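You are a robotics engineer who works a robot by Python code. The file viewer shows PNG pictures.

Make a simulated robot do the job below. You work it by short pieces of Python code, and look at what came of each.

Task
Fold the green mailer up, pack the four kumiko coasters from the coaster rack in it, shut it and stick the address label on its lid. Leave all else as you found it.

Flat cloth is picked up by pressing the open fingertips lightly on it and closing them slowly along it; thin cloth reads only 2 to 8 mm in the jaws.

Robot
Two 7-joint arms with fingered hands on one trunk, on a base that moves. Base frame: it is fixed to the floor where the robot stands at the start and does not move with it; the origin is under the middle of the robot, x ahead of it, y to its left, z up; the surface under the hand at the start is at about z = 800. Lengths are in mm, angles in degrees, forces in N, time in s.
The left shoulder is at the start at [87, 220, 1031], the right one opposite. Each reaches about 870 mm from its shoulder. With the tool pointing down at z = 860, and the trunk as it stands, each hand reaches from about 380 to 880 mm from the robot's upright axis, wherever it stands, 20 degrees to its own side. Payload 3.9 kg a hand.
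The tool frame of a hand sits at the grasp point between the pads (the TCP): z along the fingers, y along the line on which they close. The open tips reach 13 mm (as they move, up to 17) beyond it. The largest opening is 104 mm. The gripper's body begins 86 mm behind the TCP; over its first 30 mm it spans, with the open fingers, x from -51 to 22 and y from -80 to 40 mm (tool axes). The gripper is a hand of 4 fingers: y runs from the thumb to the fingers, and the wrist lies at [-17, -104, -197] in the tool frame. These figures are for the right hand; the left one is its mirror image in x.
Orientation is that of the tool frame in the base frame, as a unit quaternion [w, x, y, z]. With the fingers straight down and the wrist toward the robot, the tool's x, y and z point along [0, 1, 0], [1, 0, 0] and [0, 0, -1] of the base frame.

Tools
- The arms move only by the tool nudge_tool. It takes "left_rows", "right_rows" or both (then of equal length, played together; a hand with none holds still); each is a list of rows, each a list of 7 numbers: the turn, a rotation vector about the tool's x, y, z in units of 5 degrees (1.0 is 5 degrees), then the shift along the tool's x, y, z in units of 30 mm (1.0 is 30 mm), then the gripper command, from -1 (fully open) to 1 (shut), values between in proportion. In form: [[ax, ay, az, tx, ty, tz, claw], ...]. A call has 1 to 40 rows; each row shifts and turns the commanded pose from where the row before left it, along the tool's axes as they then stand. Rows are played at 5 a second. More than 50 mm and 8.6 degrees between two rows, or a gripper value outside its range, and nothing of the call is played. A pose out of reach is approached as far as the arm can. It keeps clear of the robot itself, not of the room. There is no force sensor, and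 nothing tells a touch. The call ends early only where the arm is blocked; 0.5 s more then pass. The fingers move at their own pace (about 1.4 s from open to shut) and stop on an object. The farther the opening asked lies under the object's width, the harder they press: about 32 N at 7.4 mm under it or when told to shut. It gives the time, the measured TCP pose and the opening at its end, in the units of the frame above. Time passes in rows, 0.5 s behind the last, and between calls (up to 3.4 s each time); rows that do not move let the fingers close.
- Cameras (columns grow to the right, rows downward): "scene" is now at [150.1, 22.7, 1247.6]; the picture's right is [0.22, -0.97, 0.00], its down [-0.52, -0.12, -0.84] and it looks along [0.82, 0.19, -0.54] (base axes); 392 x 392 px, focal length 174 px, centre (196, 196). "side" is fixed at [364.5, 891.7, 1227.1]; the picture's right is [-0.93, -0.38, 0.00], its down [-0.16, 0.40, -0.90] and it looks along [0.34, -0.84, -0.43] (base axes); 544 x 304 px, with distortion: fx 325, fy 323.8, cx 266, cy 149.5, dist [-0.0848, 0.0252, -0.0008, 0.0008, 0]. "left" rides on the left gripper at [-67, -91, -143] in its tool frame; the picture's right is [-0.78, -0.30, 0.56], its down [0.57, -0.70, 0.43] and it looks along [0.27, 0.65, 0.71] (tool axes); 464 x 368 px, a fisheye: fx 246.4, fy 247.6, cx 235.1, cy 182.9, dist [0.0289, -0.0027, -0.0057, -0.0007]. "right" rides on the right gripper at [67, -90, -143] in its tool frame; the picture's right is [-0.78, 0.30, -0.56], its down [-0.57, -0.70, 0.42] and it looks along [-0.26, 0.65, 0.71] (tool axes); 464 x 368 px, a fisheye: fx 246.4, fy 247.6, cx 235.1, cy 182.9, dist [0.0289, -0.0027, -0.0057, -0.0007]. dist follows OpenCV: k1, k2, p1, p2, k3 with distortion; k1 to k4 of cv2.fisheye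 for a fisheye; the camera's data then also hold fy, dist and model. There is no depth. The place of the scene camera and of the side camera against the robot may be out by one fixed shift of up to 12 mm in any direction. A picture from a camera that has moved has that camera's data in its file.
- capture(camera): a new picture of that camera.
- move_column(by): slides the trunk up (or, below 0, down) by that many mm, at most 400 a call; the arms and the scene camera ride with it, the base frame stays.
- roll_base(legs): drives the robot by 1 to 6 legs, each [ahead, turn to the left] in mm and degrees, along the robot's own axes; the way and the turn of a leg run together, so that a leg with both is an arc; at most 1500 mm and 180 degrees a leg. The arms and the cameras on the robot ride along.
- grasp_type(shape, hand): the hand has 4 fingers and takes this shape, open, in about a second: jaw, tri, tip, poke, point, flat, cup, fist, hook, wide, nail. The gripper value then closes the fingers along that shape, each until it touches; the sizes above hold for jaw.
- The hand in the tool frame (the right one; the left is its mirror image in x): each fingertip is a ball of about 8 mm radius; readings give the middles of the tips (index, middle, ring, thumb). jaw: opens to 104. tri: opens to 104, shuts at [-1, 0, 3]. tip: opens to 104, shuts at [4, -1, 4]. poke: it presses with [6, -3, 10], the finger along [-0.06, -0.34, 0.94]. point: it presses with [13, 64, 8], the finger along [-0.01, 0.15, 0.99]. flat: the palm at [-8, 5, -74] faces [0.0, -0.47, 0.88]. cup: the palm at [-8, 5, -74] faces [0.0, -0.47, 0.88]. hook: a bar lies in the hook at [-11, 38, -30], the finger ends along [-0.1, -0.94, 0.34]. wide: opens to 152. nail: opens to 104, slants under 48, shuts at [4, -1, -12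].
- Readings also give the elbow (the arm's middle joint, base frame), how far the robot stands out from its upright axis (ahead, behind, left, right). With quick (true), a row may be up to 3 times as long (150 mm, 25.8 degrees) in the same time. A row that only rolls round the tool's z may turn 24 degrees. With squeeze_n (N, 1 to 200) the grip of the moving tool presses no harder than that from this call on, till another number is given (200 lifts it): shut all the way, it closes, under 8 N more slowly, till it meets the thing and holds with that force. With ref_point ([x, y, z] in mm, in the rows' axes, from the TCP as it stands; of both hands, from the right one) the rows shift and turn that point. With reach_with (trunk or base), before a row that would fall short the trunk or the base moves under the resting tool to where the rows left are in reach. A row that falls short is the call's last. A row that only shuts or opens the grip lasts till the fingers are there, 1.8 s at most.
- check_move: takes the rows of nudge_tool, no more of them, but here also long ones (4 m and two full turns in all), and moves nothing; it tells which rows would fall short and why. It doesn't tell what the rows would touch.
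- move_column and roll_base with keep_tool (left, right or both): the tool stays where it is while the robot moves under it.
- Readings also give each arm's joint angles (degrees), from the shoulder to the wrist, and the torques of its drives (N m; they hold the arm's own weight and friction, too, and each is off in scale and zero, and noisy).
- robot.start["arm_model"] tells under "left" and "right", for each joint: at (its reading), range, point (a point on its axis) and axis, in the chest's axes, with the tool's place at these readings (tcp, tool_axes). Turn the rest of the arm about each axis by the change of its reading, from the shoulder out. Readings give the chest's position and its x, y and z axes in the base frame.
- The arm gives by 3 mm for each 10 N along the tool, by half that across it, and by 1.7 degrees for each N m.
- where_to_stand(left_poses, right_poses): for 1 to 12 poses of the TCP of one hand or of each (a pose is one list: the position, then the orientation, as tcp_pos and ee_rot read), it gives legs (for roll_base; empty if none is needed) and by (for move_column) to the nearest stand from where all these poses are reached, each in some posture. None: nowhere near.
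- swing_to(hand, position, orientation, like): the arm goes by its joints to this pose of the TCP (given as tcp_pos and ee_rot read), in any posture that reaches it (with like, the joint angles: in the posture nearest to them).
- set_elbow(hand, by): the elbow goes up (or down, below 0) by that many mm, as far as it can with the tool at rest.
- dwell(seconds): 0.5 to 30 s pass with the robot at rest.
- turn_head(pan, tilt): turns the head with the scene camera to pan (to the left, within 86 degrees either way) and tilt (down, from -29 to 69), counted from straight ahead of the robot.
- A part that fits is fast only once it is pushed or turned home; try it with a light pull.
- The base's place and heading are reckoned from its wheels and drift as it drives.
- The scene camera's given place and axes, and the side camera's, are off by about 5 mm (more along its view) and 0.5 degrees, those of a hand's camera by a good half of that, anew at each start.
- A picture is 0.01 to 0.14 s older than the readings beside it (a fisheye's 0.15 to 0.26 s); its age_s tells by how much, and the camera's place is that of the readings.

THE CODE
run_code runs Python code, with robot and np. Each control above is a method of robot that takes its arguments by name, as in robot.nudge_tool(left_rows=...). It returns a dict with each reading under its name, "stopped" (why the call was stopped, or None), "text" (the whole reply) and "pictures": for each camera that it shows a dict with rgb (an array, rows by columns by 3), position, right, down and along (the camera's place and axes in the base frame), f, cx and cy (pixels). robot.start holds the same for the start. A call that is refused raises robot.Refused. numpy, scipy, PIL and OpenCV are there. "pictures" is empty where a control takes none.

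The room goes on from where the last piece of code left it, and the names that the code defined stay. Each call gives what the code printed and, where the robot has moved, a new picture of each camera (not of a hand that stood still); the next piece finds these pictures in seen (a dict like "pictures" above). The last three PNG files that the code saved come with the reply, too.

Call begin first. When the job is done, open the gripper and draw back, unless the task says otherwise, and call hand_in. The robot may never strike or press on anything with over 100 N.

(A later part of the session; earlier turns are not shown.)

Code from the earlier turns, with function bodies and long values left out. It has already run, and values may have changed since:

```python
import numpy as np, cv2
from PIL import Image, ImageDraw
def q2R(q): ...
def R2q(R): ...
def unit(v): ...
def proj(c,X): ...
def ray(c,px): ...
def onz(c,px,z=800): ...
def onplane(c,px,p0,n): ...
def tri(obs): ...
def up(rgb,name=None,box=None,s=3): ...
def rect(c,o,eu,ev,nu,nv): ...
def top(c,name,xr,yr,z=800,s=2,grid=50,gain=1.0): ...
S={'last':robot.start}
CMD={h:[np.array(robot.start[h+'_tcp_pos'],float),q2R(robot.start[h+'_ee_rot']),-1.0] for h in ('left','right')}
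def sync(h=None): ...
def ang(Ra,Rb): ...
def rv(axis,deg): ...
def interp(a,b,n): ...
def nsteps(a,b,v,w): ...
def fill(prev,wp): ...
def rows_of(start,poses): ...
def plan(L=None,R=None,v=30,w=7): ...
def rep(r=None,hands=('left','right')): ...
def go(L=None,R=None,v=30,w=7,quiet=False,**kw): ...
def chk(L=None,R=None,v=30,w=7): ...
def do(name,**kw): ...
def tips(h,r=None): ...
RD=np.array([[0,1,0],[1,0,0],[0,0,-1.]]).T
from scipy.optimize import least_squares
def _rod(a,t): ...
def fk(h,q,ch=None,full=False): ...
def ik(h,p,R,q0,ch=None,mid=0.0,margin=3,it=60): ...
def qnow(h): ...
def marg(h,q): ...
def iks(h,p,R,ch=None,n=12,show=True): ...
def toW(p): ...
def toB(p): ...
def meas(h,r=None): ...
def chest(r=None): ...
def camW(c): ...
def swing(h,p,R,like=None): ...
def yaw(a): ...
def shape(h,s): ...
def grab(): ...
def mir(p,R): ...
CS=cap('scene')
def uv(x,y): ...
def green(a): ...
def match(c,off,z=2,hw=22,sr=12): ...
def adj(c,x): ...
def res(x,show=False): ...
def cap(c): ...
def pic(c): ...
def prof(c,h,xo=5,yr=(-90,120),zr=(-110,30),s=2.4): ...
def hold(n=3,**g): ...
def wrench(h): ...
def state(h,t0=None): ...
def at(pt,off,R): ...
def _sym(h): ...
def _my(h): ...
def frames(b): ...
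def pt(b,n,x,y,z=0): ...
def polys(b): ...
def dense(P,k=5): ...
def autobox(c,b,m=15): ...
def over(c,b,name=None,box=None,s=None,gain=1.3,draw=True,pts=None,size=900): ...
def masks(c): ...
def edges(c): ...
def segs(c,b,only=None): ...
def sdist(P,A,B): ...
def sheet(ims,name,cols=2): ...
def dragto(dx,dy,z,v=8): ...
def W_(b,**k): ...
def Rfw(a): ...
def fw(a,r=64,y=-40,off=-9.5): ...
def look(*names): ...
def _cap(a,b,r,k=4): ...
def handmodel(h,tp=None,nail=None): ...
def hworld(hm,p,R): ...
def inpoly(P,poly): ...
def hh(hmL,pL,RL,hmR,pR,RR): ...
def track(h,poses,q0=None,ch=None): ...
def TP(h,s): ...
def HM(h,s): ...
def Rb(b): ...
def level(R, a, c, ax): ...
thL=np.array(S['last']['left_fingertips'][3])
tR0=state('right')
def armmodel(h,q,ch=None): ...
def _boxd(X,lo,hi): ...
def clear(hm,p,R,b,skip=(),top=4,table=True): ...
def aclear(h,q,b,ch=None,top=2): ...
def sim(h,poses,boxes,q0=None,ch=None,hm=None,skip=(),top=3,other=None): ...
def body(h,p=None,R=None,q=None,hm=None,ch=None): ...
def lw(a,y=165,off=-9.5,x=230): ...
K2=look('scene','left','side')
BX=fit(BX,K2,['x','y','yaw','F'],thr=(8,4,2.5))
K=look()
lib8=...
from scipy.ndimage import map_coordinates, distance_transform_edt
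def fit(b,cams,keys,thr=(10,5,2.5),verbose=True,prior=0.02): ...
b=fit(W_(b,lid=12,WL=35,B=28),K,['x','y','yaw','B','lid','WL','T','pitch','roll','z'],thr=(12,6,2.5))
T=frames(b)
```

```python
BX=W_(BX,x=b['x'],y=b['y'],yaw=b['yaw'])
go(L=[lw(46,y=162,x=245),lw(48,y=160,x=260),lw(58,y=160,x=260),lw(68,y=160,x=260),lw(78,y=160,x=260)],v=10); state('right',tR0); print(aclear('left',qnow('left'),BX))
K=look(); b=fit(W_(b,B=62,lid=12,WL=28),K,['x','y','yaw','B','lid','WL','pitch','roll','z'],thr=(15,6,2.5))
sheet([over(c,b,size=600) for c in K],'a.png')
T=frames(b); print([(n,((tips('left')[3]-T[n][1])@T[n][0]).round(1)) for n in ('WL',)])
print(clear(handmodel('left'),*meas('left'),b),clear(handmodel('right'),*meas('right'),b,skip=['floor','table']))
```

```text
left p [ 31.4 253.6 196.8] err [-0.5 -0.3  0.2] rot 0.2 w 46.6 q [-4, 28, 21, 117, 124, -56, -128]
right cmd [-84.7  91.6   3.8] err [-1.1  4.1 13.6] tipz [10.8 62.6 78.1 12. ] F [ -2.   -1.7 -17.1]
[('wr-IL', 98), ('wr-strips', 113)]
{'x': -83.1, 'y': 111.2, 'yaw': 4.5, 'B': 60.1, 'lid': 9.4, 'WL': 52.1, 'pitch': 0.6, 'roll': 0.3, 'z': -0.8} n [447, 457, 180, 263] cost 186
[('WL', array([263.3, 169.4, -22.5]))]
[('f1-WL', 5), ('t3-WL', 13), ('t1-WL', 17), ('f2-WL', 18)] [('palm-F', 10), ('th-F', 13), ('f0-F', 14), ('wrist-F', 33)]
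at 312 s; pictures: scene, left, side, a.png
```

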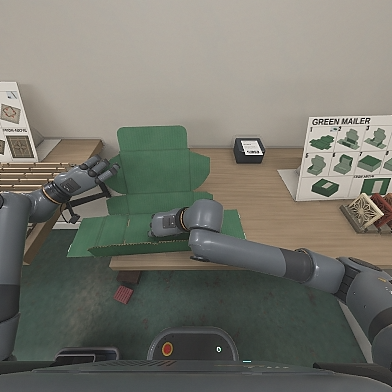

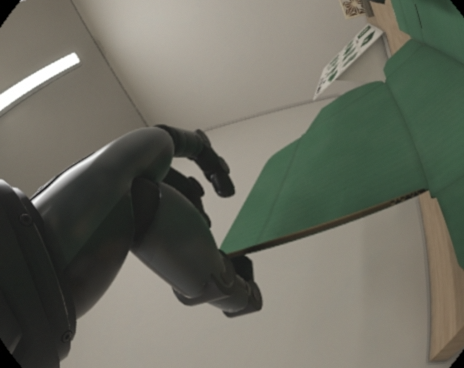

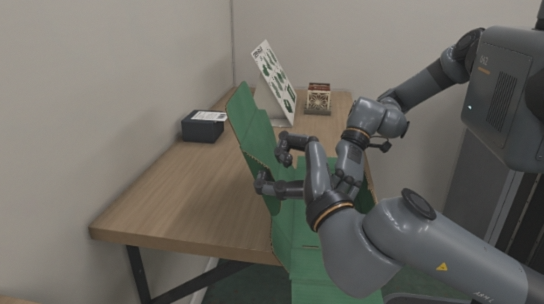

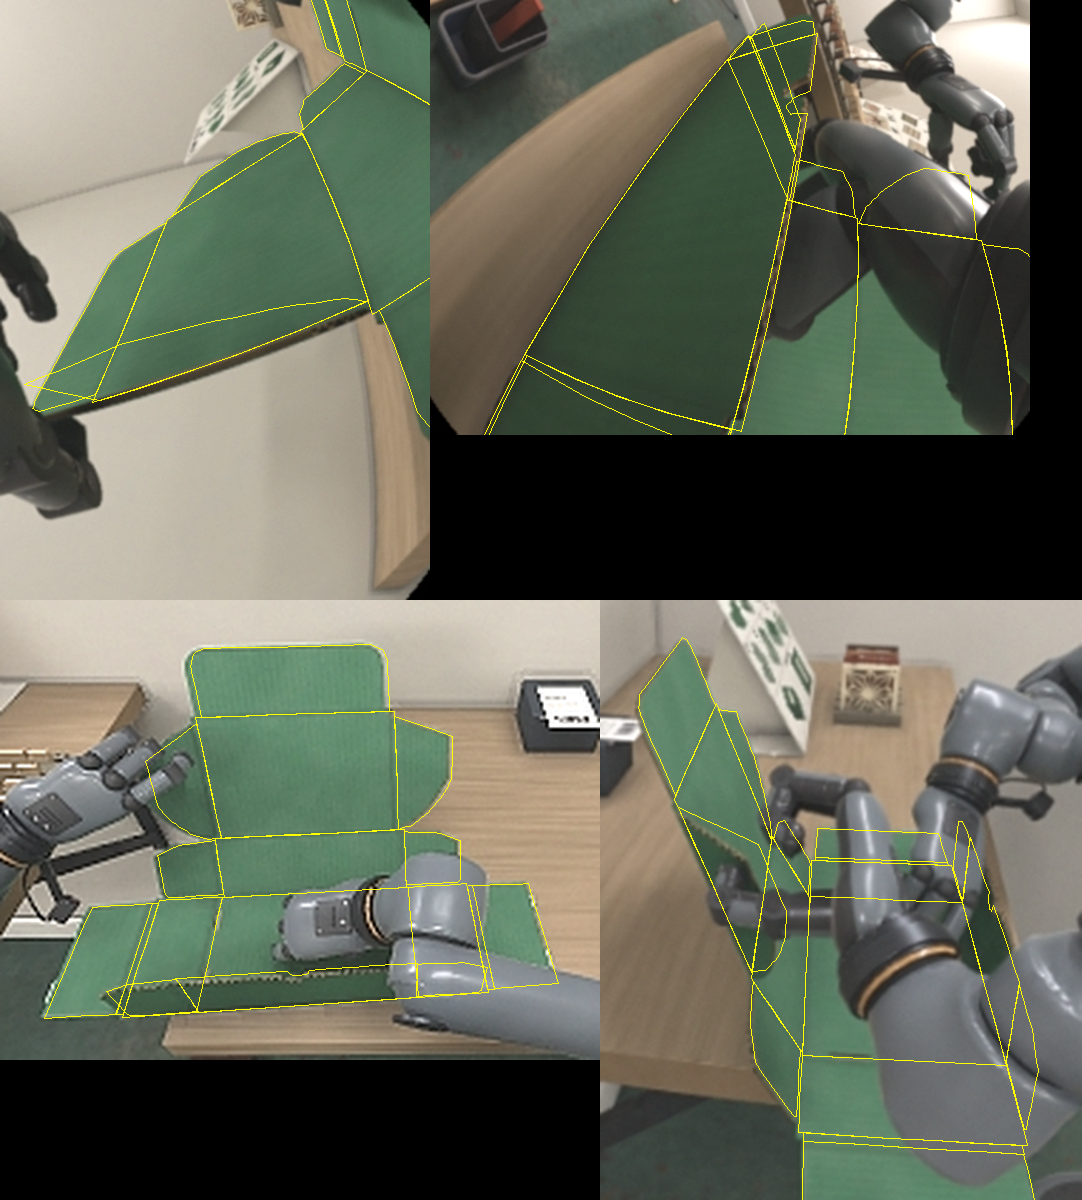

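```python
b=W_(b,WL=30,pitch=0,roll=0,z=0); BX=W_(BX,x=b['x'],y=b['y'],yaw=b['yaw'])
def lw2(a,y=160,x=260):
    roll=np.interp(a,[78,100,137],[73,90,108]); pit=np.interp(a,[78,100,137],[31,36,48]); yw=np.interp(a,[78,137],[-62,-75])
    R=Rb(BX)@rv([0,1,0],-roll)@yaw(yw)@rv([0,1,0],-pit)@RD
    return [at(pt(W_(BX,B=a),'B',x,y,-9.5),thL,R),R]
pc=(tips('right')[0]+tips('right')[3])/2; ax=unit(tips('right')[0]-tips('right')[3]); ax[2]=0
def leanmore(d):
    Q=rv(ax,-d); return [pc+Q@(CMD['right'][0]-pc),Q@CMD['right'][1]]
pH2,RH2=leanmore(9)
pm,Rm=meas('right'); Q=rv(ax,-9); pm2=pc+Q@(pm-pc); Rm2=Q@Rm
sim('right',[(pm2,Rm2)]*2,[W_(b,B=117),W_(b,B=121)],skip=['floor','table'],top=5)
A=[90,100,112,124,136]
tr=sim('left',[lw2(a) for a in A],[W_(b,B=a-18) for a in A],skip=['t3','th'],other=body('right',pm2,Rm2))
```

```text
[28, 36, -64, 128, 18, -52, -21] m16  [('wr-WR', 7), ('wr-lid', 8)] [('palm-F', -3), ('th-F', -1), ('f0-F', 4), ('wrist-T', 16), ('wrist-lid', 17)] 
  [27, 35, -63, 128, 18, -52, -22] m16  [('wr-WR', -4), ('wr-lid', -3)] [('palm-F', -3), ('th-F', -1), ('wrist-T', 1), ('wrist-lid', 4), ('f0-F', 4)] 
  [-1, 6, 33, 122, 114, -79, -131] m22  [('wr-IL', 88), ('fore-FL', 96)] [('f1-WL', 28), ('f2-WL', 31), ('t1-WL', 33)] ('f0', 'palm', 125)
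  [-3, 3, 35, 123, 119, -87, -139] m20  [('wr-IL', 78), ('wr-strips', 93)] [('f1-WL', 28), ('f2-WL', 31), ('t1-WL', 32)] ('f0', 'palm', 109)
  [-7, 3, 37, 124, 125, -95, -147] m20  [('wr-IL', 68), ('wr-strips', 81)] [('f1-WL', 27), ('f2-WL', 30), ('t1-WL', 31)] ('f0', 'palm', 97)
  [-11, 4, 37, 123, 129, -102, -156] m13  [('wr-IL', 56), ('wr-strips', 70)] [('cam-IL', 16), ('f1-WL', 26), ('f2-WL', 29)] ('f0', 'palm', 95)
  [-15, 5, 36, 122, 131, -108, -166] m6  [('wr-IL', 46), ('wr-table2', 54)] [('cam-IL', -2), ('f1-WL', 25), ('t1-WL', 28)] ('f0', 'palm', 93)
at 312 s; pictures: none, as the robot has not moved
```

```python
def lw2(a,y=160,x=260):
    roll=np.interp(a,[78,100,137],[73,84,96]); pit=np.interp(a,[78,100,137],[31,35,44]); yw=np.interp(a,[78,137],[-62,-75])
    R=Rb(BX)@rv([0,1,0],-roll)@yaw(yw)@rv([0,1,0],-pit)@RD
    return [at(pt(W_(BX,B=a),'B',x,y,-9.5),thL,R),R]
go(L=[lw2(a) for a in (89,100)],v=10)
go(R=[[pH2+[0,0,3],RH2]],w=3); state('right',tR0)
go(L=[lw2(a) for a in (111,122)],v=10); print(aclear('left',qnow('left'),BX))
K=look(); b=fit(W_(b,B=104,lid=9,WL=30),K,['x','y','yaw','B','lid','F','pitch','z'],thr=(15,6,2.5))
sheet([over(c,b,size=600) for c in K],'a.png')
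print(clear(handmodel('left'),*meas('left'),b),clear(handmodel('right'),*meas('right'),b,skip=['floor','table']),aclear('right',qnow('right'),b))
```

```text
left p [-45.2 241.8 200. ] err [-0.4 -1.9  1.4] rot 0.4 w 46.9 q [-12, 23, 27, 124, 131, -68, -141]
right p [-86.2  95.1  18.4] err [-2.6  3.3 11. ] rot 0.9 w 86.9 q [29, 36, -64, 128, 18, -52, -19]
right cmd [-83.6  91.8   7.4] err [-2.6  3.3 11. ] tipz [11.1 61.2 78.3 11.4] F [  1.3   1.2 -12.2]
left p [-118.6  237.4  174.7] err [-2.6 -0.3  1.6] rot 0.1 w 46.8 q [-21, 19, 30, 127, 136, -83, -153]
[('wr-IL', 74), ('wr-strips', 90)]
{'x': -82.4, 'y': 115.7, 'yaw': 4.0, 'B': 103.2, 'lid': 8.1, 'F': 86.8, 'pitch': 1.3, 'z': -0.9} n [428, 337, 289, 258] cost 246
[('th-WL', -9), ('t3-WL', 4), ('cam-IL', 30), ('f1-WL', 37)] [('palm-F', 1), ('th-F', 3), ('f0-F', 9), ('wrist-F', 18)] [('wr-F', 53), ('wr-FR', 53)]
at 324 s; pictures: scene, right, left, side, a.png
```

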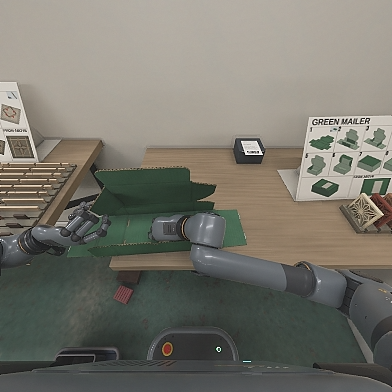

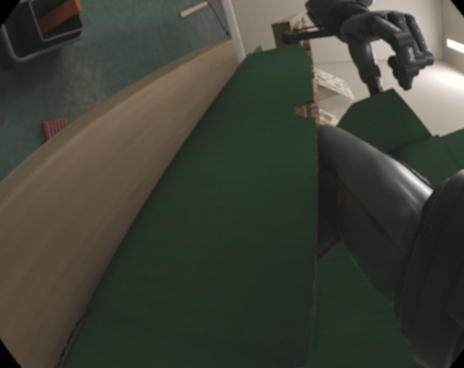

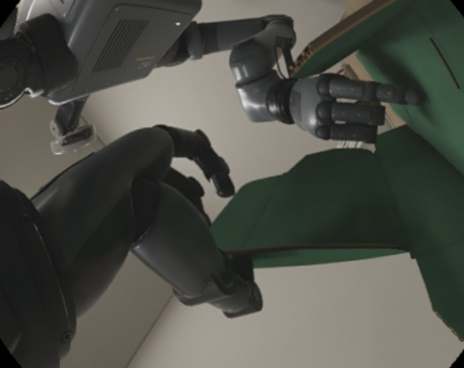

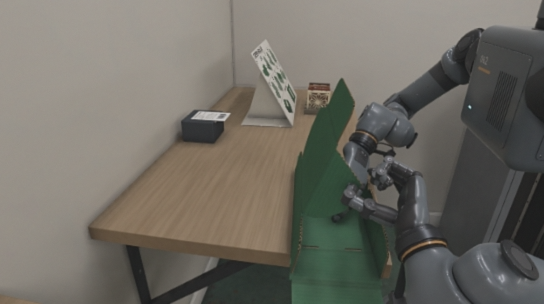

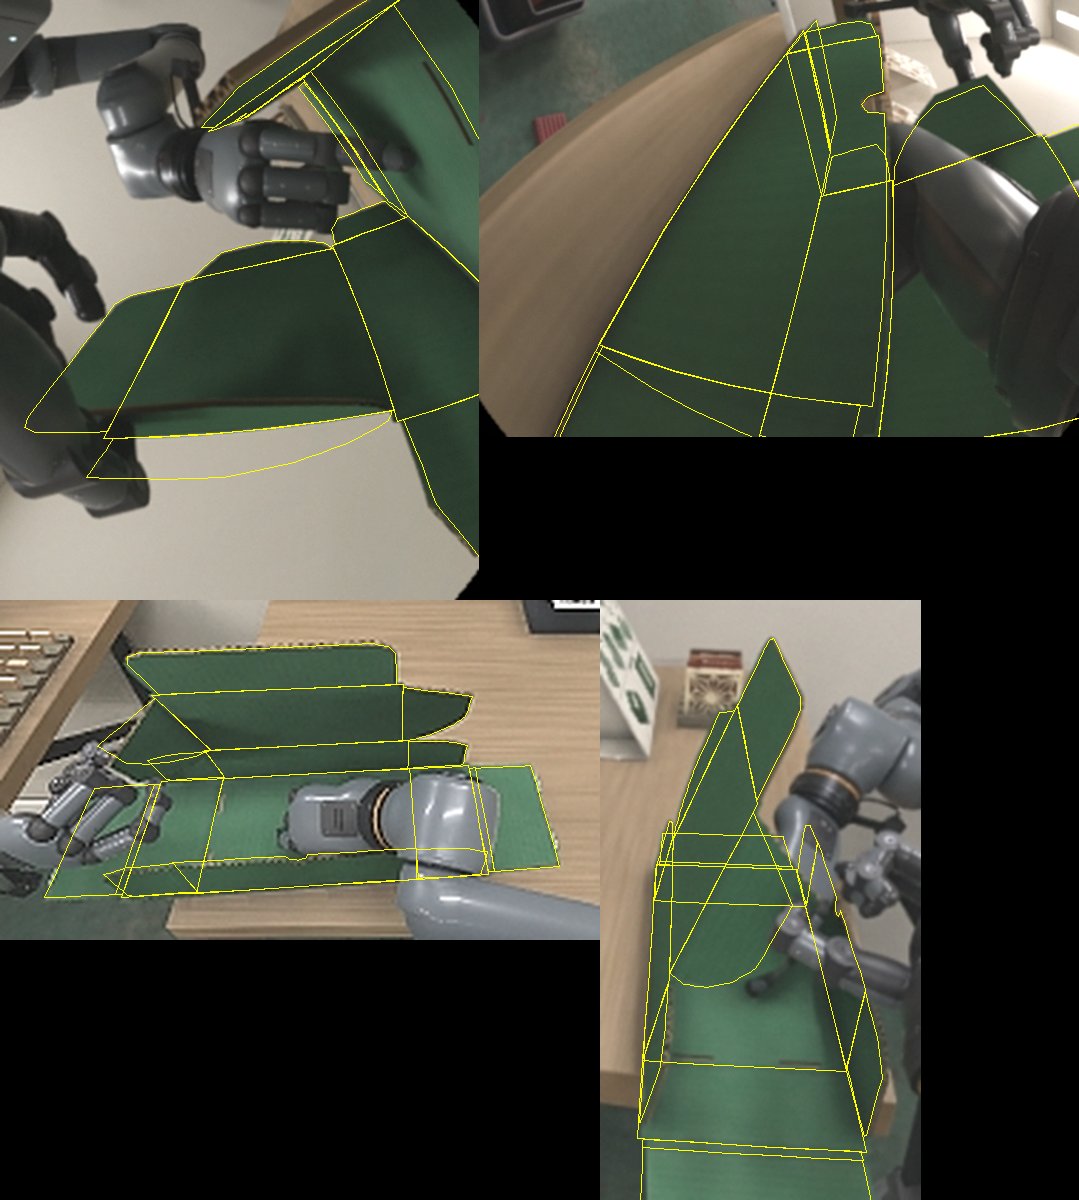

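```python
for w0 in (40,55):
    bb=fit(W_(b,WL=w0,pitch=0,z=0),K,['x','y','yaw','B','lid','F','WL'],thr=(8,4,2.5))
    T=frames(bb); print(((tips('left')[3]-T['WL'][1])@T['WL'][0]).round(1))
sheet([over(c,bb,size=700) for c in (K[0],K[1])],'a.png')
```

```text
{'x': -81.6, 'y': 114.8, 'yaw': 3.9, 'B': 102.7, 'lid': 7.3, 'F': 86.9, 'WL': 48.0} n [423, 416, 296, 258] cost 268
[263.9 171.6  -5. ]
{'x': -81.6, 'y': 114.8, 'yaw': 3.9, 'B': 102.7, 'lid': 7.3, 'F': 86.9, 'WL': 48.1} n [423, 416, 296, 258] cost 268
[263.9 171.6  -5. ]
at 324 s; pictures: a.png
```

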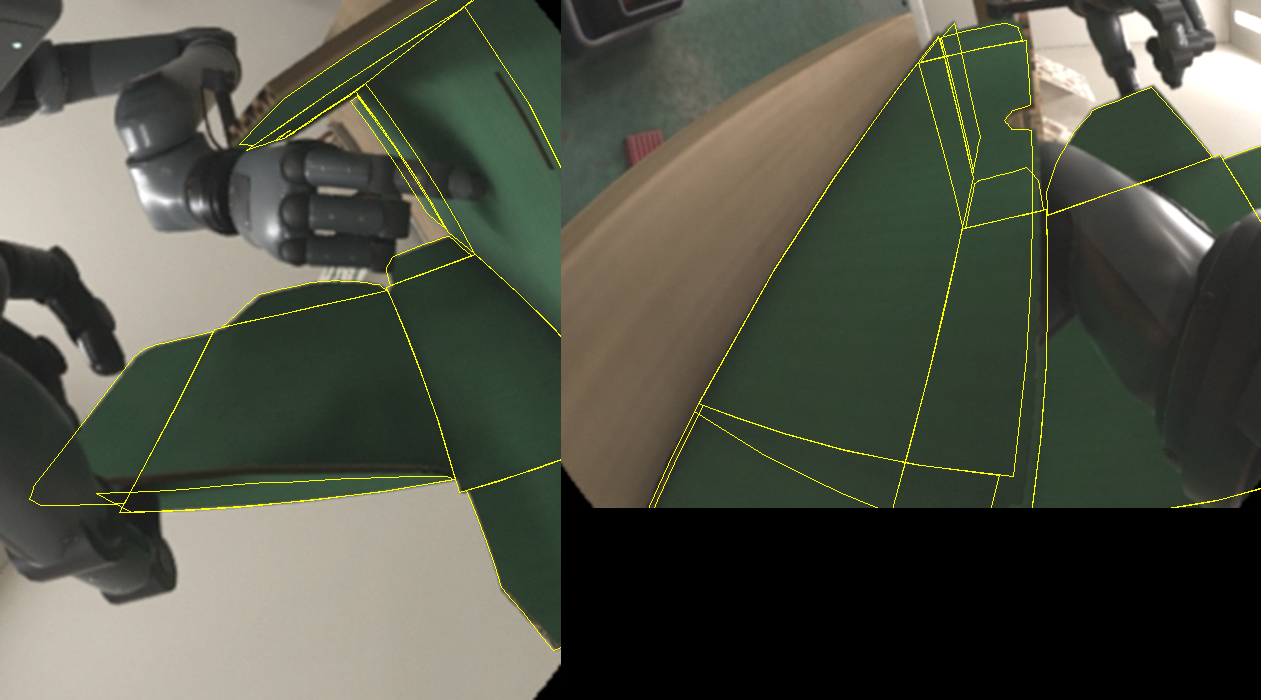

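```python
b=W_(bb,WL=50)
def lw3(a):
    Q=rv(Rb(BX)[:,1],-(a-122)); c0=pt(BX,'floor',77.3,0); p,R=lw2(122)
    R2=rv(Rb(BX)[:,1],-(a-122)*0.6)@R
    return [at(c0+Q@(p+R@thL-c0),thL,R2),R2]
sim('left',[lw3(129),lw3(137)],W_(b,B=116),skip=['t3','th'])
go(L=[lw3(129),lw3(136)],v=8)
K=look(); b=fit(W_(b,B=116),K,['x','y','yaw','B','lid','F','WL'],thr=(10,5,2.5))
sheet([over(c,b,size=600) for c in K],'a.png')
print(clear(handmodel('left'),*meas('left'),b),clear(handmodel('right'),*meas('right'),b,skip=['floor','table']),aclear('right',qnow('right'),b))
```

```text
[-16, 2, 37, 128, 128, -98, -151] m16  [('wr-IL', 60), ('wr-table2', 77)] [('f1-WL', 6), ('t1-WL', 12), ('cam-IL', 15)] 
  [-19, -1, 37, 126, 129, -102, -158] m12  [('wr-IL', 50), ('wr-table2', 66)] [('cam-IL', 6), ('f1-WL', 19), ('f2-WL', 25)] 
left p [-155.2  234.1  147.6] err [-1.7 -0.5  2.5] rot 0.1 w 46.9 q [-25, 12, 31, 126, 136, -92, -165]
{'x': -81.7, 'y': 115.6, 'yaw': 3.9, 'B': 116.4, 'lid': 6.0, 'F': 87.1, 'WL': 50.5} n [390, 393, 254, 209] cost 250
[('t3-WL', -5), ('th-WL', 4), ('cam-IL', 10), ('f1-WL', 19)] [('palm-F', 3), ('th-F', 4), ('f0-F', 10), ('wrist-F', 20)] [('wr-WR', 16), ('wr-lid', 20)]
at 331 s; pictures: scene, left, side, a.png
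```

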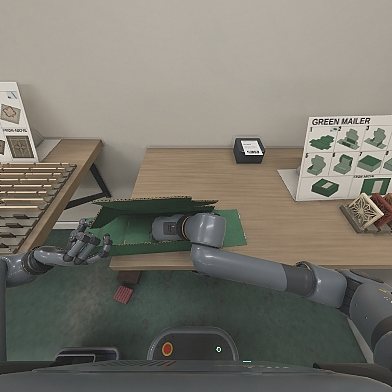

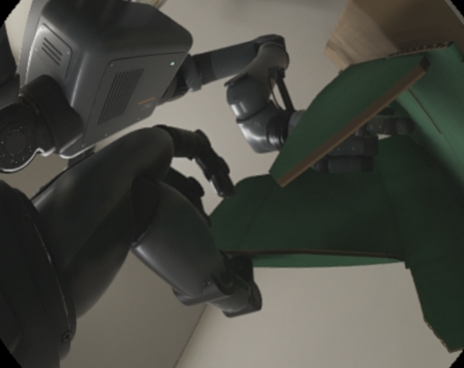

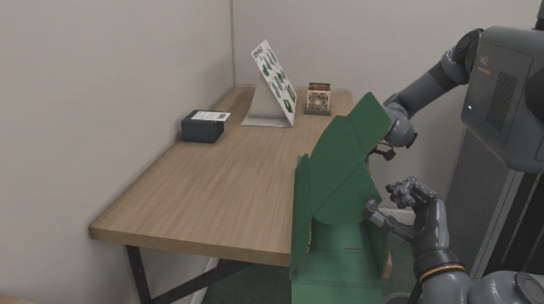

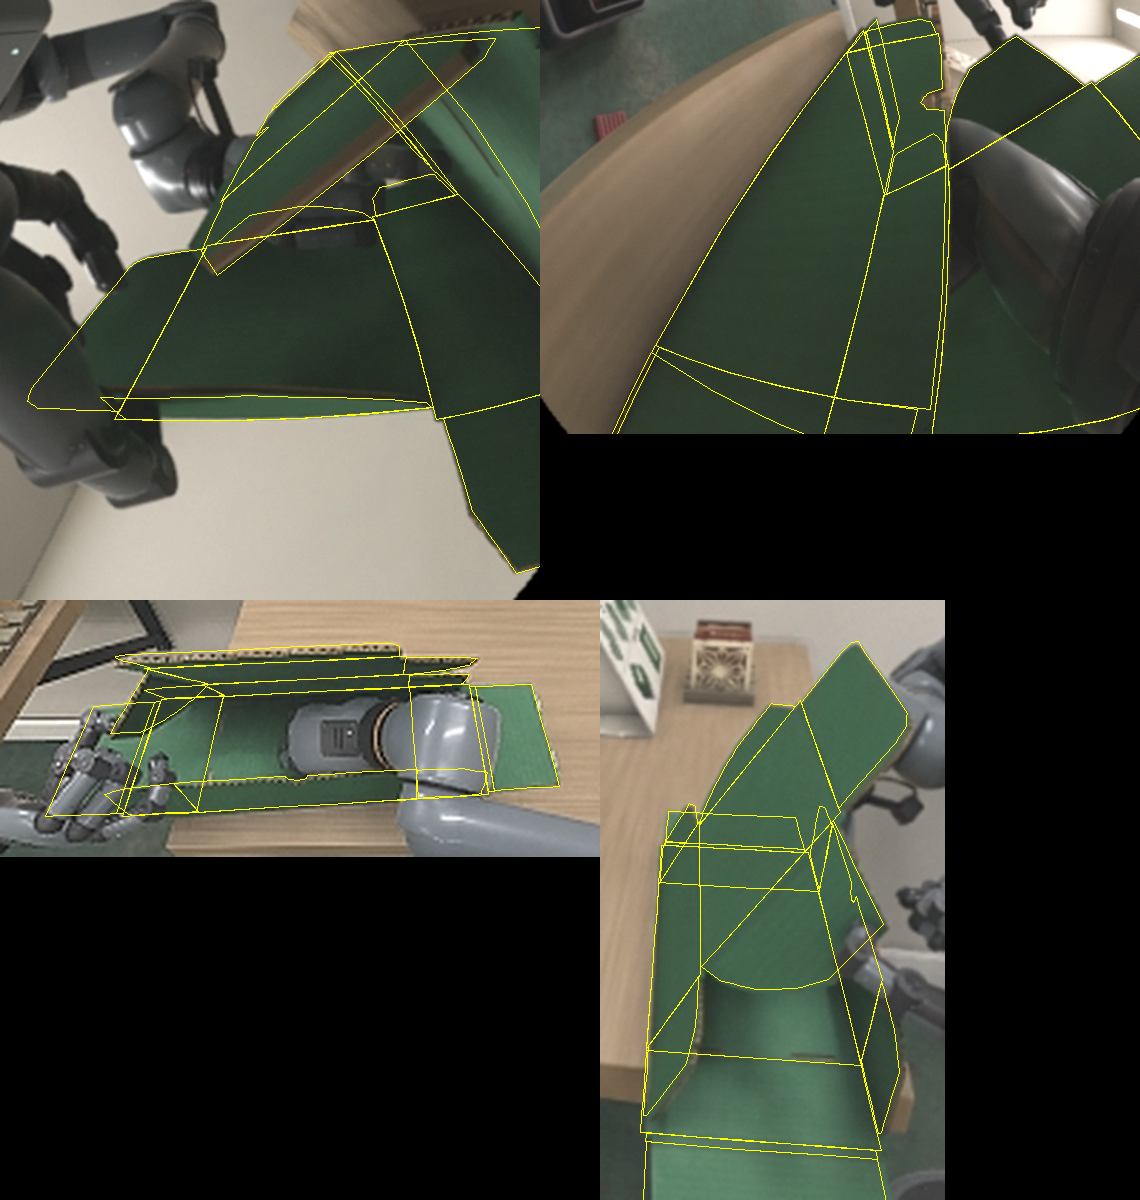

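```python
go(L=[lw3(129),lw2(122),lw2(111),lw2(100),lw2(93,y=163)],v=10,quiet=True)
K=look(); b=fit(W_(b,B=89,lid=0,WL=23),K,['x','y','yaw','B','lid','F','WL'],thr=(15,6,2.5))
print(clear(handmodel('left'),*meas('left'),b))
sheet([over(c,b,size=600) for c in K],'a.png')
```

```text
{'x': -82.3, 'y': 113.8, 'yaw': 4.6, 'B': 88.8, 'lid': -0.1, 'F': 86.4, 'WL': 32.1} n [276, 335, 191, 62] cost 124
[('f1-WL', 2), ('th-WL', 5), ('t1-WL', 5), ('f2-WL', 11)]
at 341 s; pictures: scene, left, side, a.png
```

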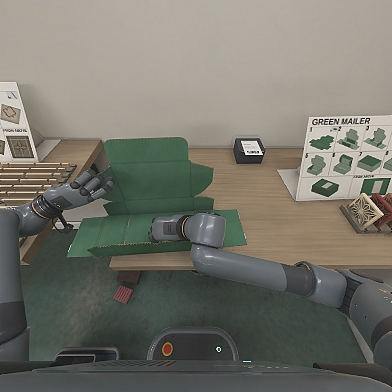

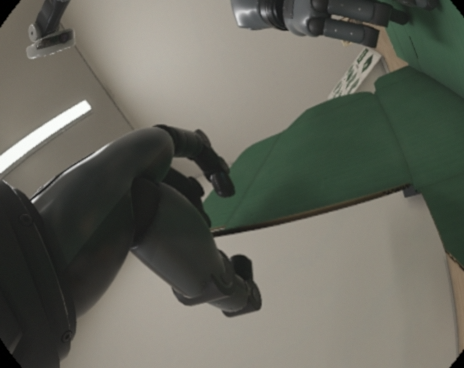

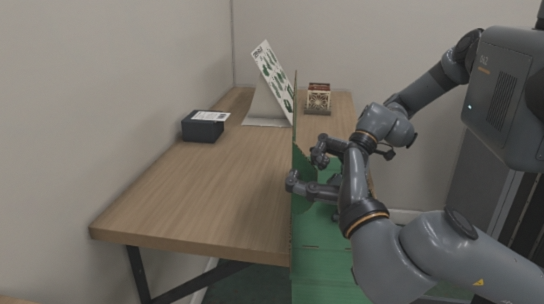

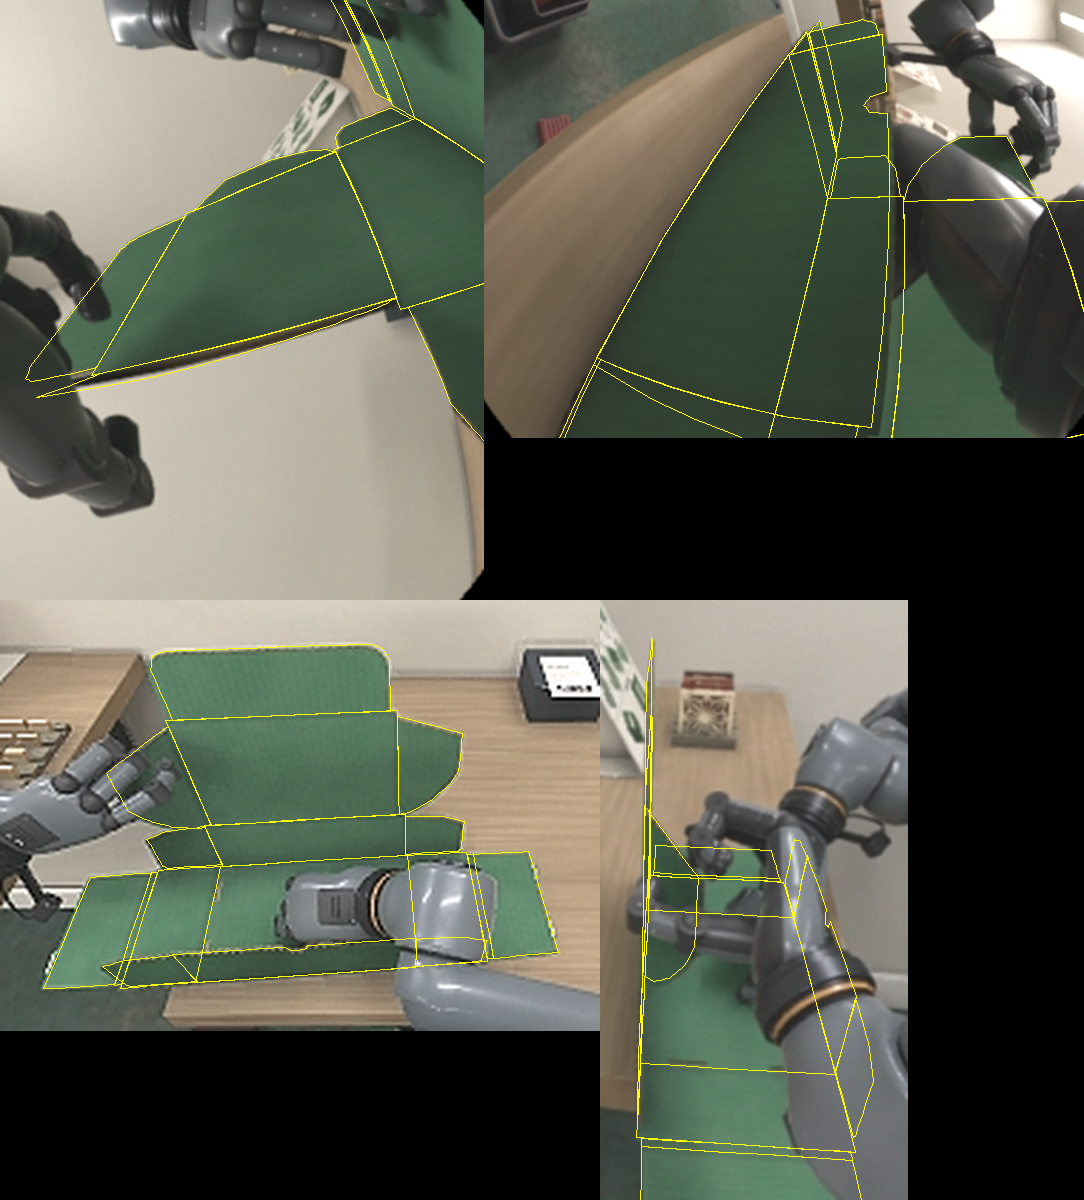

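```python
BX=W_(b,F=89)
iL=np.array(S['last']['left_fingertips'][0])
RW=Rb(BX)@rv([0,1,0],-82)@yaw(-62)@rv([0,1,0],-25)@RD
def wb(t,off=9.5):
    bb=W_(BX,B=89-19*t,lid=-6*t,WL=32-52*t)
    return [at(pt(bb,'WL',232,166,off),iL,RW),RW],bb
p1=[CMD['left'][0]+Rb(BX)@np.array([-4,30,0]),CMD['left'][1]]
p2=[CMD['left'][0]+Rb(BX)@np.array([-22,60,-10]),RW]
P=[p1,p2,wb(0,22)[0]]+[wb(t)[0] for t in (0,.25,.5,.75,1)]
sim('left',P,[BX]*3+[wb(t)[1] for t in (0,.25,.5,.75,1)],skip=['t0'])
```

```text
[-1, 8, 37, 121, 117, -82, -128] m23  [('wr-strips', 85), ('wr-IL', 104)] [('f1-WL', 5), ('t1-WL', 19), ('f0-WL', 19)] 
  [-8, 5, 40, 126, 117, -78, -127] m17  [('wr-strips', 76), ('wr-table2', 91)] [('f0-WL', 17), ('f1-WL', 28), ('f2-WL', 38)] 
  [-9, 2, 36, 123, 115, -78, -134] m20  [('wr-IL', 55), ('wr-strips', 63)] [('cam-IL', 10), ('f1-WL', 13), ('f2-WL', 15)] 
  [-7, 3, 37, 121, 114, -79, -134] m23  [('wr-strips', 55), ('wr-IL', 58)] [('f1-WL', 6), ('f2-WL', 7), ('f0-WL', 9)] 
  [-2, 4, 38, 116, 112, -80, -133] m26  [('wr-strips', 48), ('wr-table2', 59)] [('f0-WL', 8), ('f1-WL', 10), ('cam-IL', 12)] 
  [3, 5, 39, 111, 110, -80, -134] m28  [('wr-strips', 41), ('wr-table2', 53)] [('f0-WL', 7), ('cam-IL', 10), ('f1-WL', 14)] 
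  [8, 6, 39, 105, 108, -81, -136] m28  [('wr-strips', 34), ('wr-table2', 46)] [('cam-IL', 5), ('f0-WL', 6), ('f1-WL', 19)] 
  [12, 6, 40, 99, 106, -82, -138] m29  [('wr-strips', 27), ('wr-table2', 36)] [('cam-IL', -5), ('f0-WL', 4), ('f1-WL', 23)]
at 341 s; pictures: none, as the robot has not moved
```

```python
def mkR(roll,yw,pit): return Rb(BX)@rv([0,1,0],-roll)@yaw(yw)@rv([0,1,0],-pit)@RD
def wb(t,off=9.5):
    bb=W_(BX,B=89-19*t,lid=-6*t,WL=32-52*t); R=mkR(74-26*min(t,1),-62+7*min(t,1),22)
    return [at(pt(bb,'WL',232,166,off),iL,R),R],bb
p2=[CMD['left'][0]+Rb(BX)@np.array([-22,60,-10]),wb(0)[0][1]]
P=[p1,p2,wb(0,22)[0]]+[wb(t)[0] for t in (0,.25,.5,.75,1,1.1)]
tr=sim('left',P,[BX]*3+[wb(t)[1] for t in (0,.25,.5,.75,1,1.1)],skip=['t0'])
```

```text
[-1, 8, 37, 121, 117, -82, -128] m23  [('wr-strips', 85), ('wr-IL', 104)] [('f1-WL', 5), ('t1-WL', 19), ('f0-WL', 19)] 
  [-15, 14, 36, 131, 115, -66, -118] m12  [('wr-strips', 102), ('wr-table2', 118)] [('f0-WL', 15), ('f1-WL', 27), ('f2-WL', 37)] 
  [-15, 8, 32, 129, 112, -68, -124] m15  [('wr-IL', 75), ('wr-strips', 83)] [('f2-WL', 10), ('f1-WL', 12), ('f0-WL', 21)] 
  [-13, 8, 33, 127, 111, -70, -124] m17  [('wr-strips', 75), ('wr-IL', 77)] [('f2-WL', 2), ('f1-WL', 3), ('f0-WL', 8)] 
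  [-9, 12, 32, 124, 107, -66, -115] m19  [('wr-strips', 75), ('wr-IL', 90)] [('f2-WL', 6), ('f1-WL', 6), ('f0-WL', 6)] 
  [-6, 16, 30, 121, 102, -63, -107] m22  [('wr-strips', 78), ('wr-table2', 97)] [('f0-WL', 5), ('f1-WL', 10), ('f2-WL', 10)] 
  [-3, 19, 27, 118, 98, -61, -99] m26  [('wr-strips', 81), ('wr-table2', 101)] [('f0-WL', 3), ('f1-WL', 13), ('f2-WL', 14)] 
  [0, 22, 24, 114, 93, -58, -91] m29  [('wr-strips', 83), ('wr-table2', 103)] [('f0-WL', 1), ('f1-WL', 16), ('f2-WL', 18)] 
  [1, 22, 23, 112, 93, -58, -92] m32  [('wr-strips', 79), ('wr-table2', 99)] [('f0-WL', 0), ('f1-WL', 18), ('f2-WL', 20)]
at 341 s; pictures: none, as the robot has not moved
```

```python
go(L=P[:3],v=12)
K=look(); b=fit(BX,K,['x','y','yaw','B','lid','WL'],thr=(8,4,2.5))
go(L=P[3:7],v=10)
K=look(); b=fit(wb(.75)[1],K,['x','y','yaw','B','lid','WL'],thr=(15,6,2.5))
sheet([over(c,b,size=600) for c in K],'a.png')
T=frames(b); print(((tips('left')[0]-T['WL'][1])@T['WL'][0]).round(1))
```

```text
left p [-44.7 286.8 149.8] err [-1.4 -2.2  0.7] rot 0.3 w 46.6 q [-19, 16, 29, 128, 118, -61, -128]
{'x': -82.2, 'y': 113.9, 'yaw': 4.5, 'B': 88.4, 'lid': 0.7, 'WL': 32.3} n [220, 303, 192, 113] cost 117
left p [ 38.9 315.8 133.8] err [ 0.1 -0.4  0.3] rot 0.1 w 45.5 q [-8, 30, 22, 118, 107, -50, -101]
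{'x': -82.4, 'y': 115.5, 'yaw': 4.5, 'B': 64.4, 'lid': 5.2, 'WL': 15.1} n [265, 298, 195, 152] cost 238
[232.3 168.    3.4]
at 357 s; pictures: scene, left, side, a.png
```

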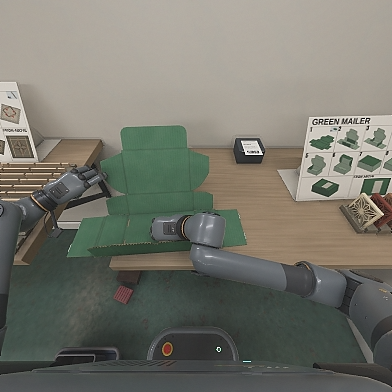

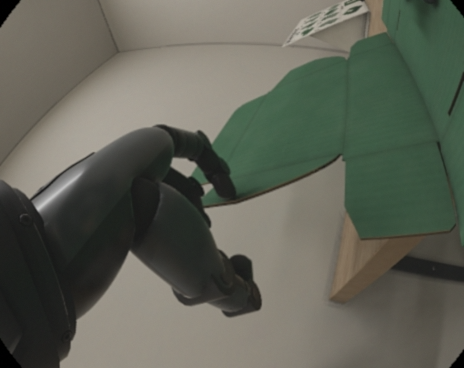

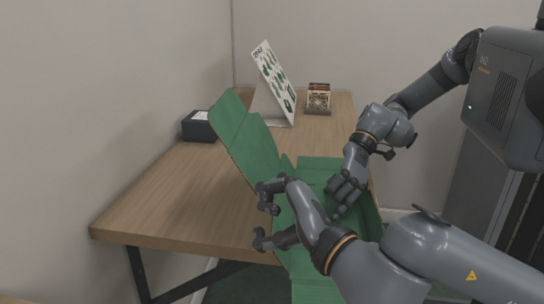

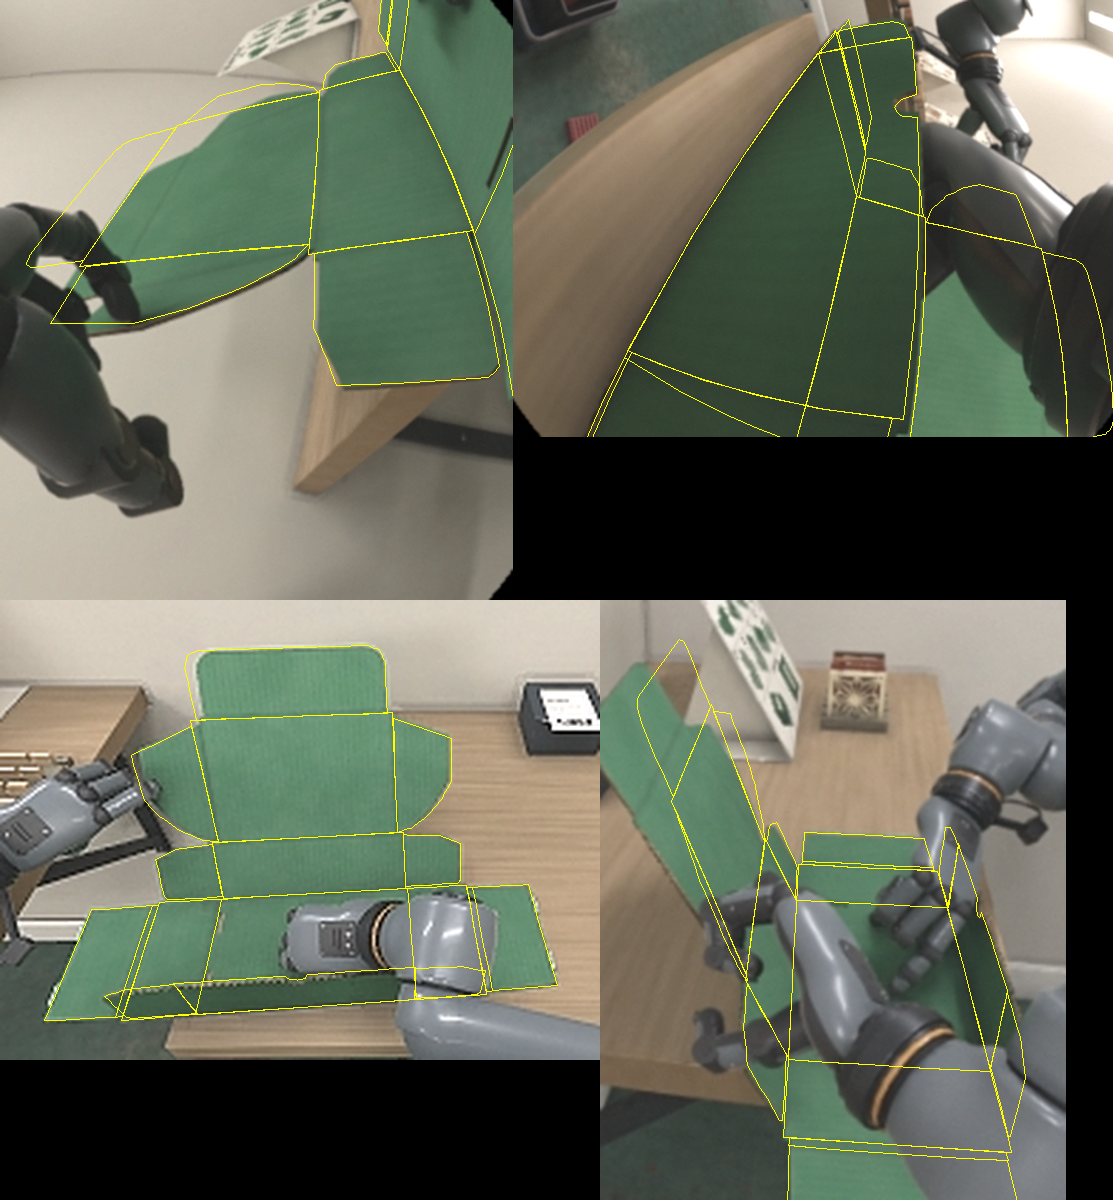

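```python
b=fit(W_(b,B=64,lid=-7,WL=20),K,['x','y','yaw','B','lid','WL'],thr=(10,5,2.5))
sheet([over(c,b,size=600) for c in (K[0],K[3])],'a.png')
T=frames(b); print(((tips('left')[0]-T['WL'][1])@T['WL'][0]).round(1))
```

```text
{'x': -82.5, 'y': 114.3, 'yaw': 4.6, 'B': 61.4, 'lid': -2.3, 'WL': 24.1} n [367, 291, 205, 251] cost 130
[227.6 175.9   9.9]
at 357 s; pictures: a.png
```

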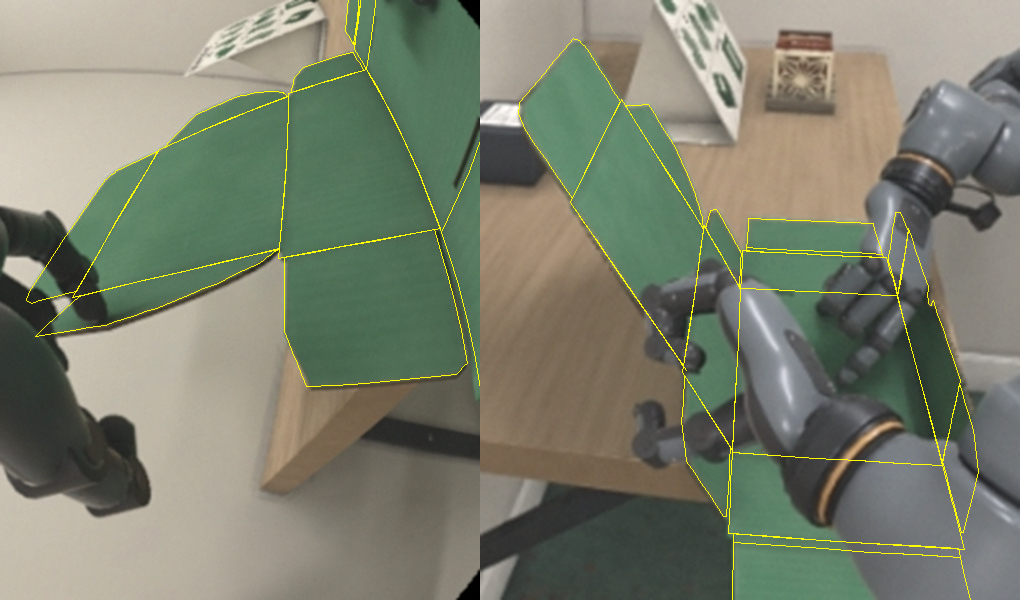

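```python
go(L=P[5:1:-1],v=10)
K=look(); b=fit(W_(b,B=80,lid=0,WL=31),K,['x','y','yaw','B','lid','WL'],thr=(20,10,5,2.5))
sheet([over(c,b,size=600) for c in (K[0],K[3])],'a.png')
```

```text
left p [-43.3 287.4 148.2] err [-0.  -1.6 -0.9] rot 0.3 w 46.2 q [-19, 16, 29, 129, 118, -61, -128]
{'x': -84.1, 'y': 115.7, 'yaw': 4.5, 'B': 64.4, 'lid': 11.9, 'WL': 37.5} n [246, 303, 189, 157] cost 236
at 365 s; pictures: scene, left, side, a.png
```

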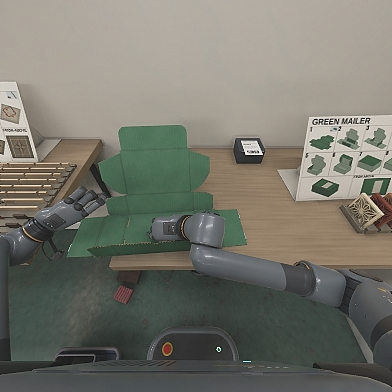

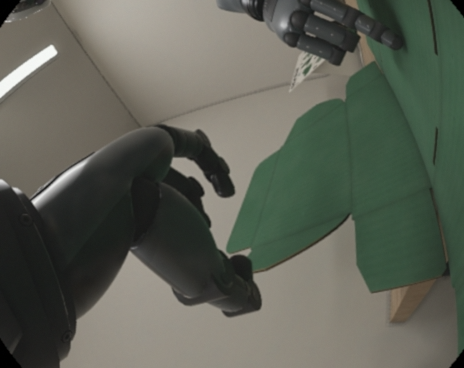

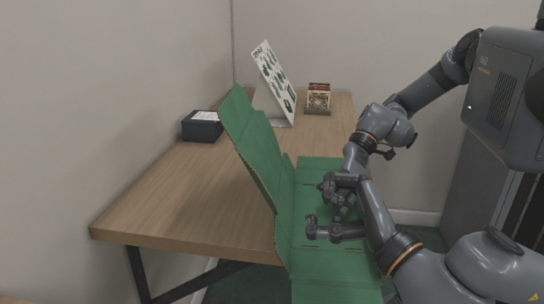

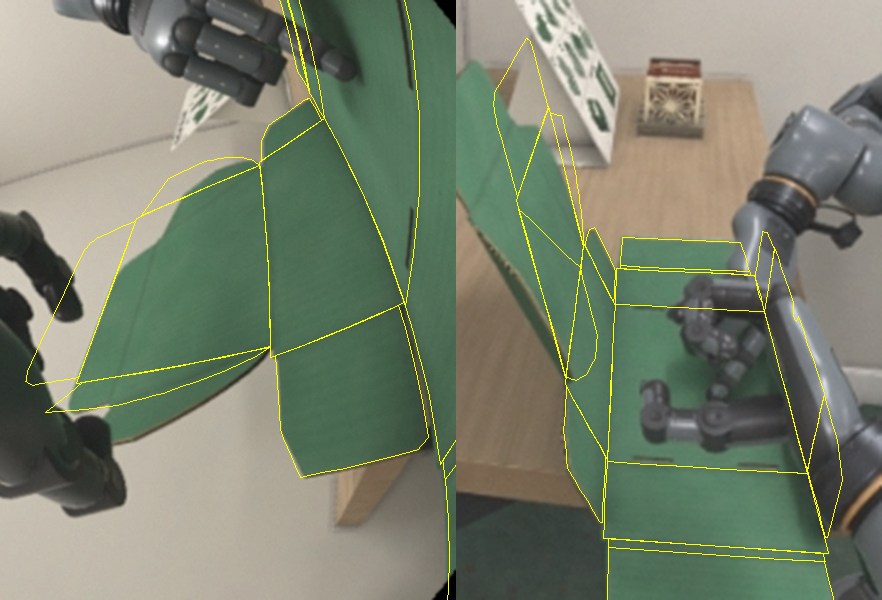

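```python
b=fit(W_(b,B=64,lid=0,WL=30),K,['x','y','yaw','B','lid','WL','F'],thr=(8,4,2.5))
BX=b
P=[lw(95,y=235,x=250),lw(66,y=225,x=255),lw(66,y=165,x=260),lw(72,y=160,x=260)]
tr=sim('left',P,BX,skip=[])
sheet([over(c,b,size=600) for c in (K[0],K[3])],'a.png')
```

```text
{'x': -84.0, 'y': 115.5, 'yaw': 4.4, 'B': 63.7, 'lid': -1.2, 'WL': 29.9, 'F': 87.5} n [341, 304, 199, 275] cost 113
  [1, 6, 45, 113, 122, -89, -135] m26  [('wr-strips', 39), ('wr-table2', 64)] [('cam-IL', 42), ('wrist-strips', 47), ('wrist-table2', 73)] 
  [9, 19, 33, 106, 107, -75, -110] m38  [('wr-strips', 81), ('fore2-IL', 95)] [('t0-WL', -4), ('f0-WL', -4), ('f1-WL', 19)] 
  [8, 16, 26, 113, 102, -67, -108] m31  [('fore-FL', 75), ('fore2-FL', 82)] [('f1-WL', -2), ('t1-WL', 2), ('th-WL', 6)] 
  [5, 14, 27, 116, 105, -68, -114] m27  [('fore-FL', 76), ('fore2-FL', 91)] [('t3-WL', -1), ('th-WL', 1), ('f1-WL', 18)]
at 365 s; pictures: a.png
```

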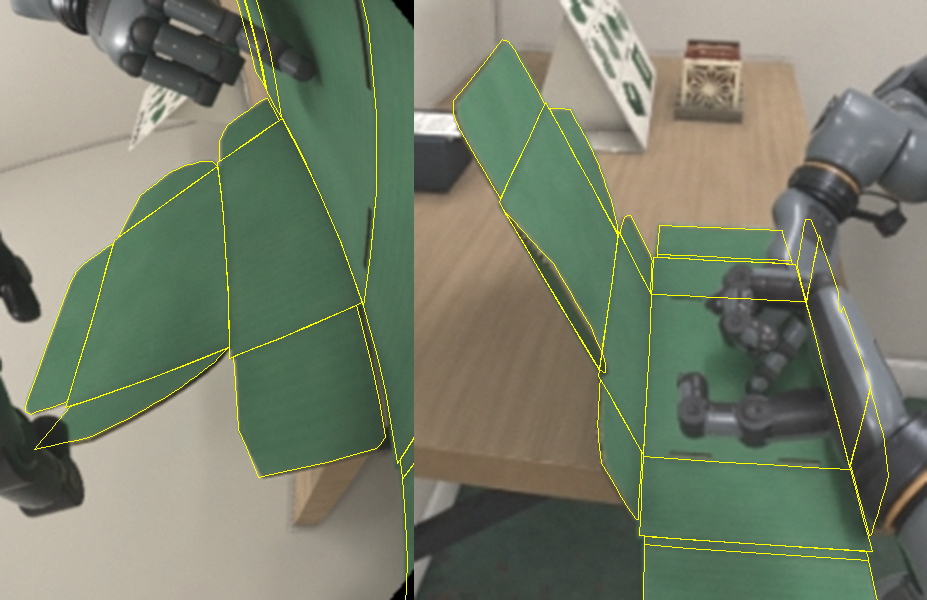

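```python
P=[lw(82,y=215,x=250),lw(70,y=205,x=258),lw(70,y=165,x=260),lw(78,y=160,x=260)]
tr=sim('left',P[:3],BX,skip=[])
go(L=P,v=10)
go(L=[lw2(a) for a in (89,100,111,122)],v=10,quiet=True)
def lw3(a):
    Q=rv(Rb(BX)[:,1],-(a-122)); c0=pt(BX,'floor',77.3,0); p,R=lw2(122)
    R2=rv(Rb(BX)[:,1],-min(7,(a-122)*0.6))@R
    return [at(c0+Q@(p+R@thL-c0),thL,R2),R2]
go(L=[lw3(129),lw3(135),lw3(139)],v=8)
K=look(); b=fit(W_(BX,B=119,lid=6,WL=50),K,['x','y','yaw','B','lid','F','WL'],thr=(10,5,2.5))
sheet([over(c,b,size=600) for c in (K[0],K[3])],'a.png')
```

```text
[4, 10, 39, 113, 114, -80, -125] m30  [('wr-strips', 65), ('wr-table2', 88)] [('t0-WL', 39), ('t3-WL', 40), ('th-WL', 46)] 
  [7, 16, 33, 110, 107, -73, -113] m33  [('wr-strips', 89), ('fore-FL', 94)] [('t0-WL', 8), ('f1-WL', 15), ('f0-WL', 18)] 
  [6, 14, 27, 115, 104, -68, -112] m29  [('fore-FL', 76), ('fore2-FL', 88)] [('th-WL', 5), ('t3-WL', 7), ('f1-WL', 10)] 
left p [ 30.7 253.8 196.6] err [ 0.6 -0.9 -0. ] rot 0.3 w 46.2 q [-2, 22, 23, 118, 118, -60, -124]
left p [-161.   238.5  139.4] err [-0.3 -0.   0.7] rot 0.4 w 47.2 q [-25, 9, 33, 126, 135, -96, -162]
{'x': -83.0, 'y': 113.9, 'yaw': 3.7, 'B': 120.0, 'lid': 6.4, 'F': 87.2, 'WL': 47.4} n [269, 380, 266, 208] cost 177
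at 381 s; pictures: scene, left, side, a.png
```

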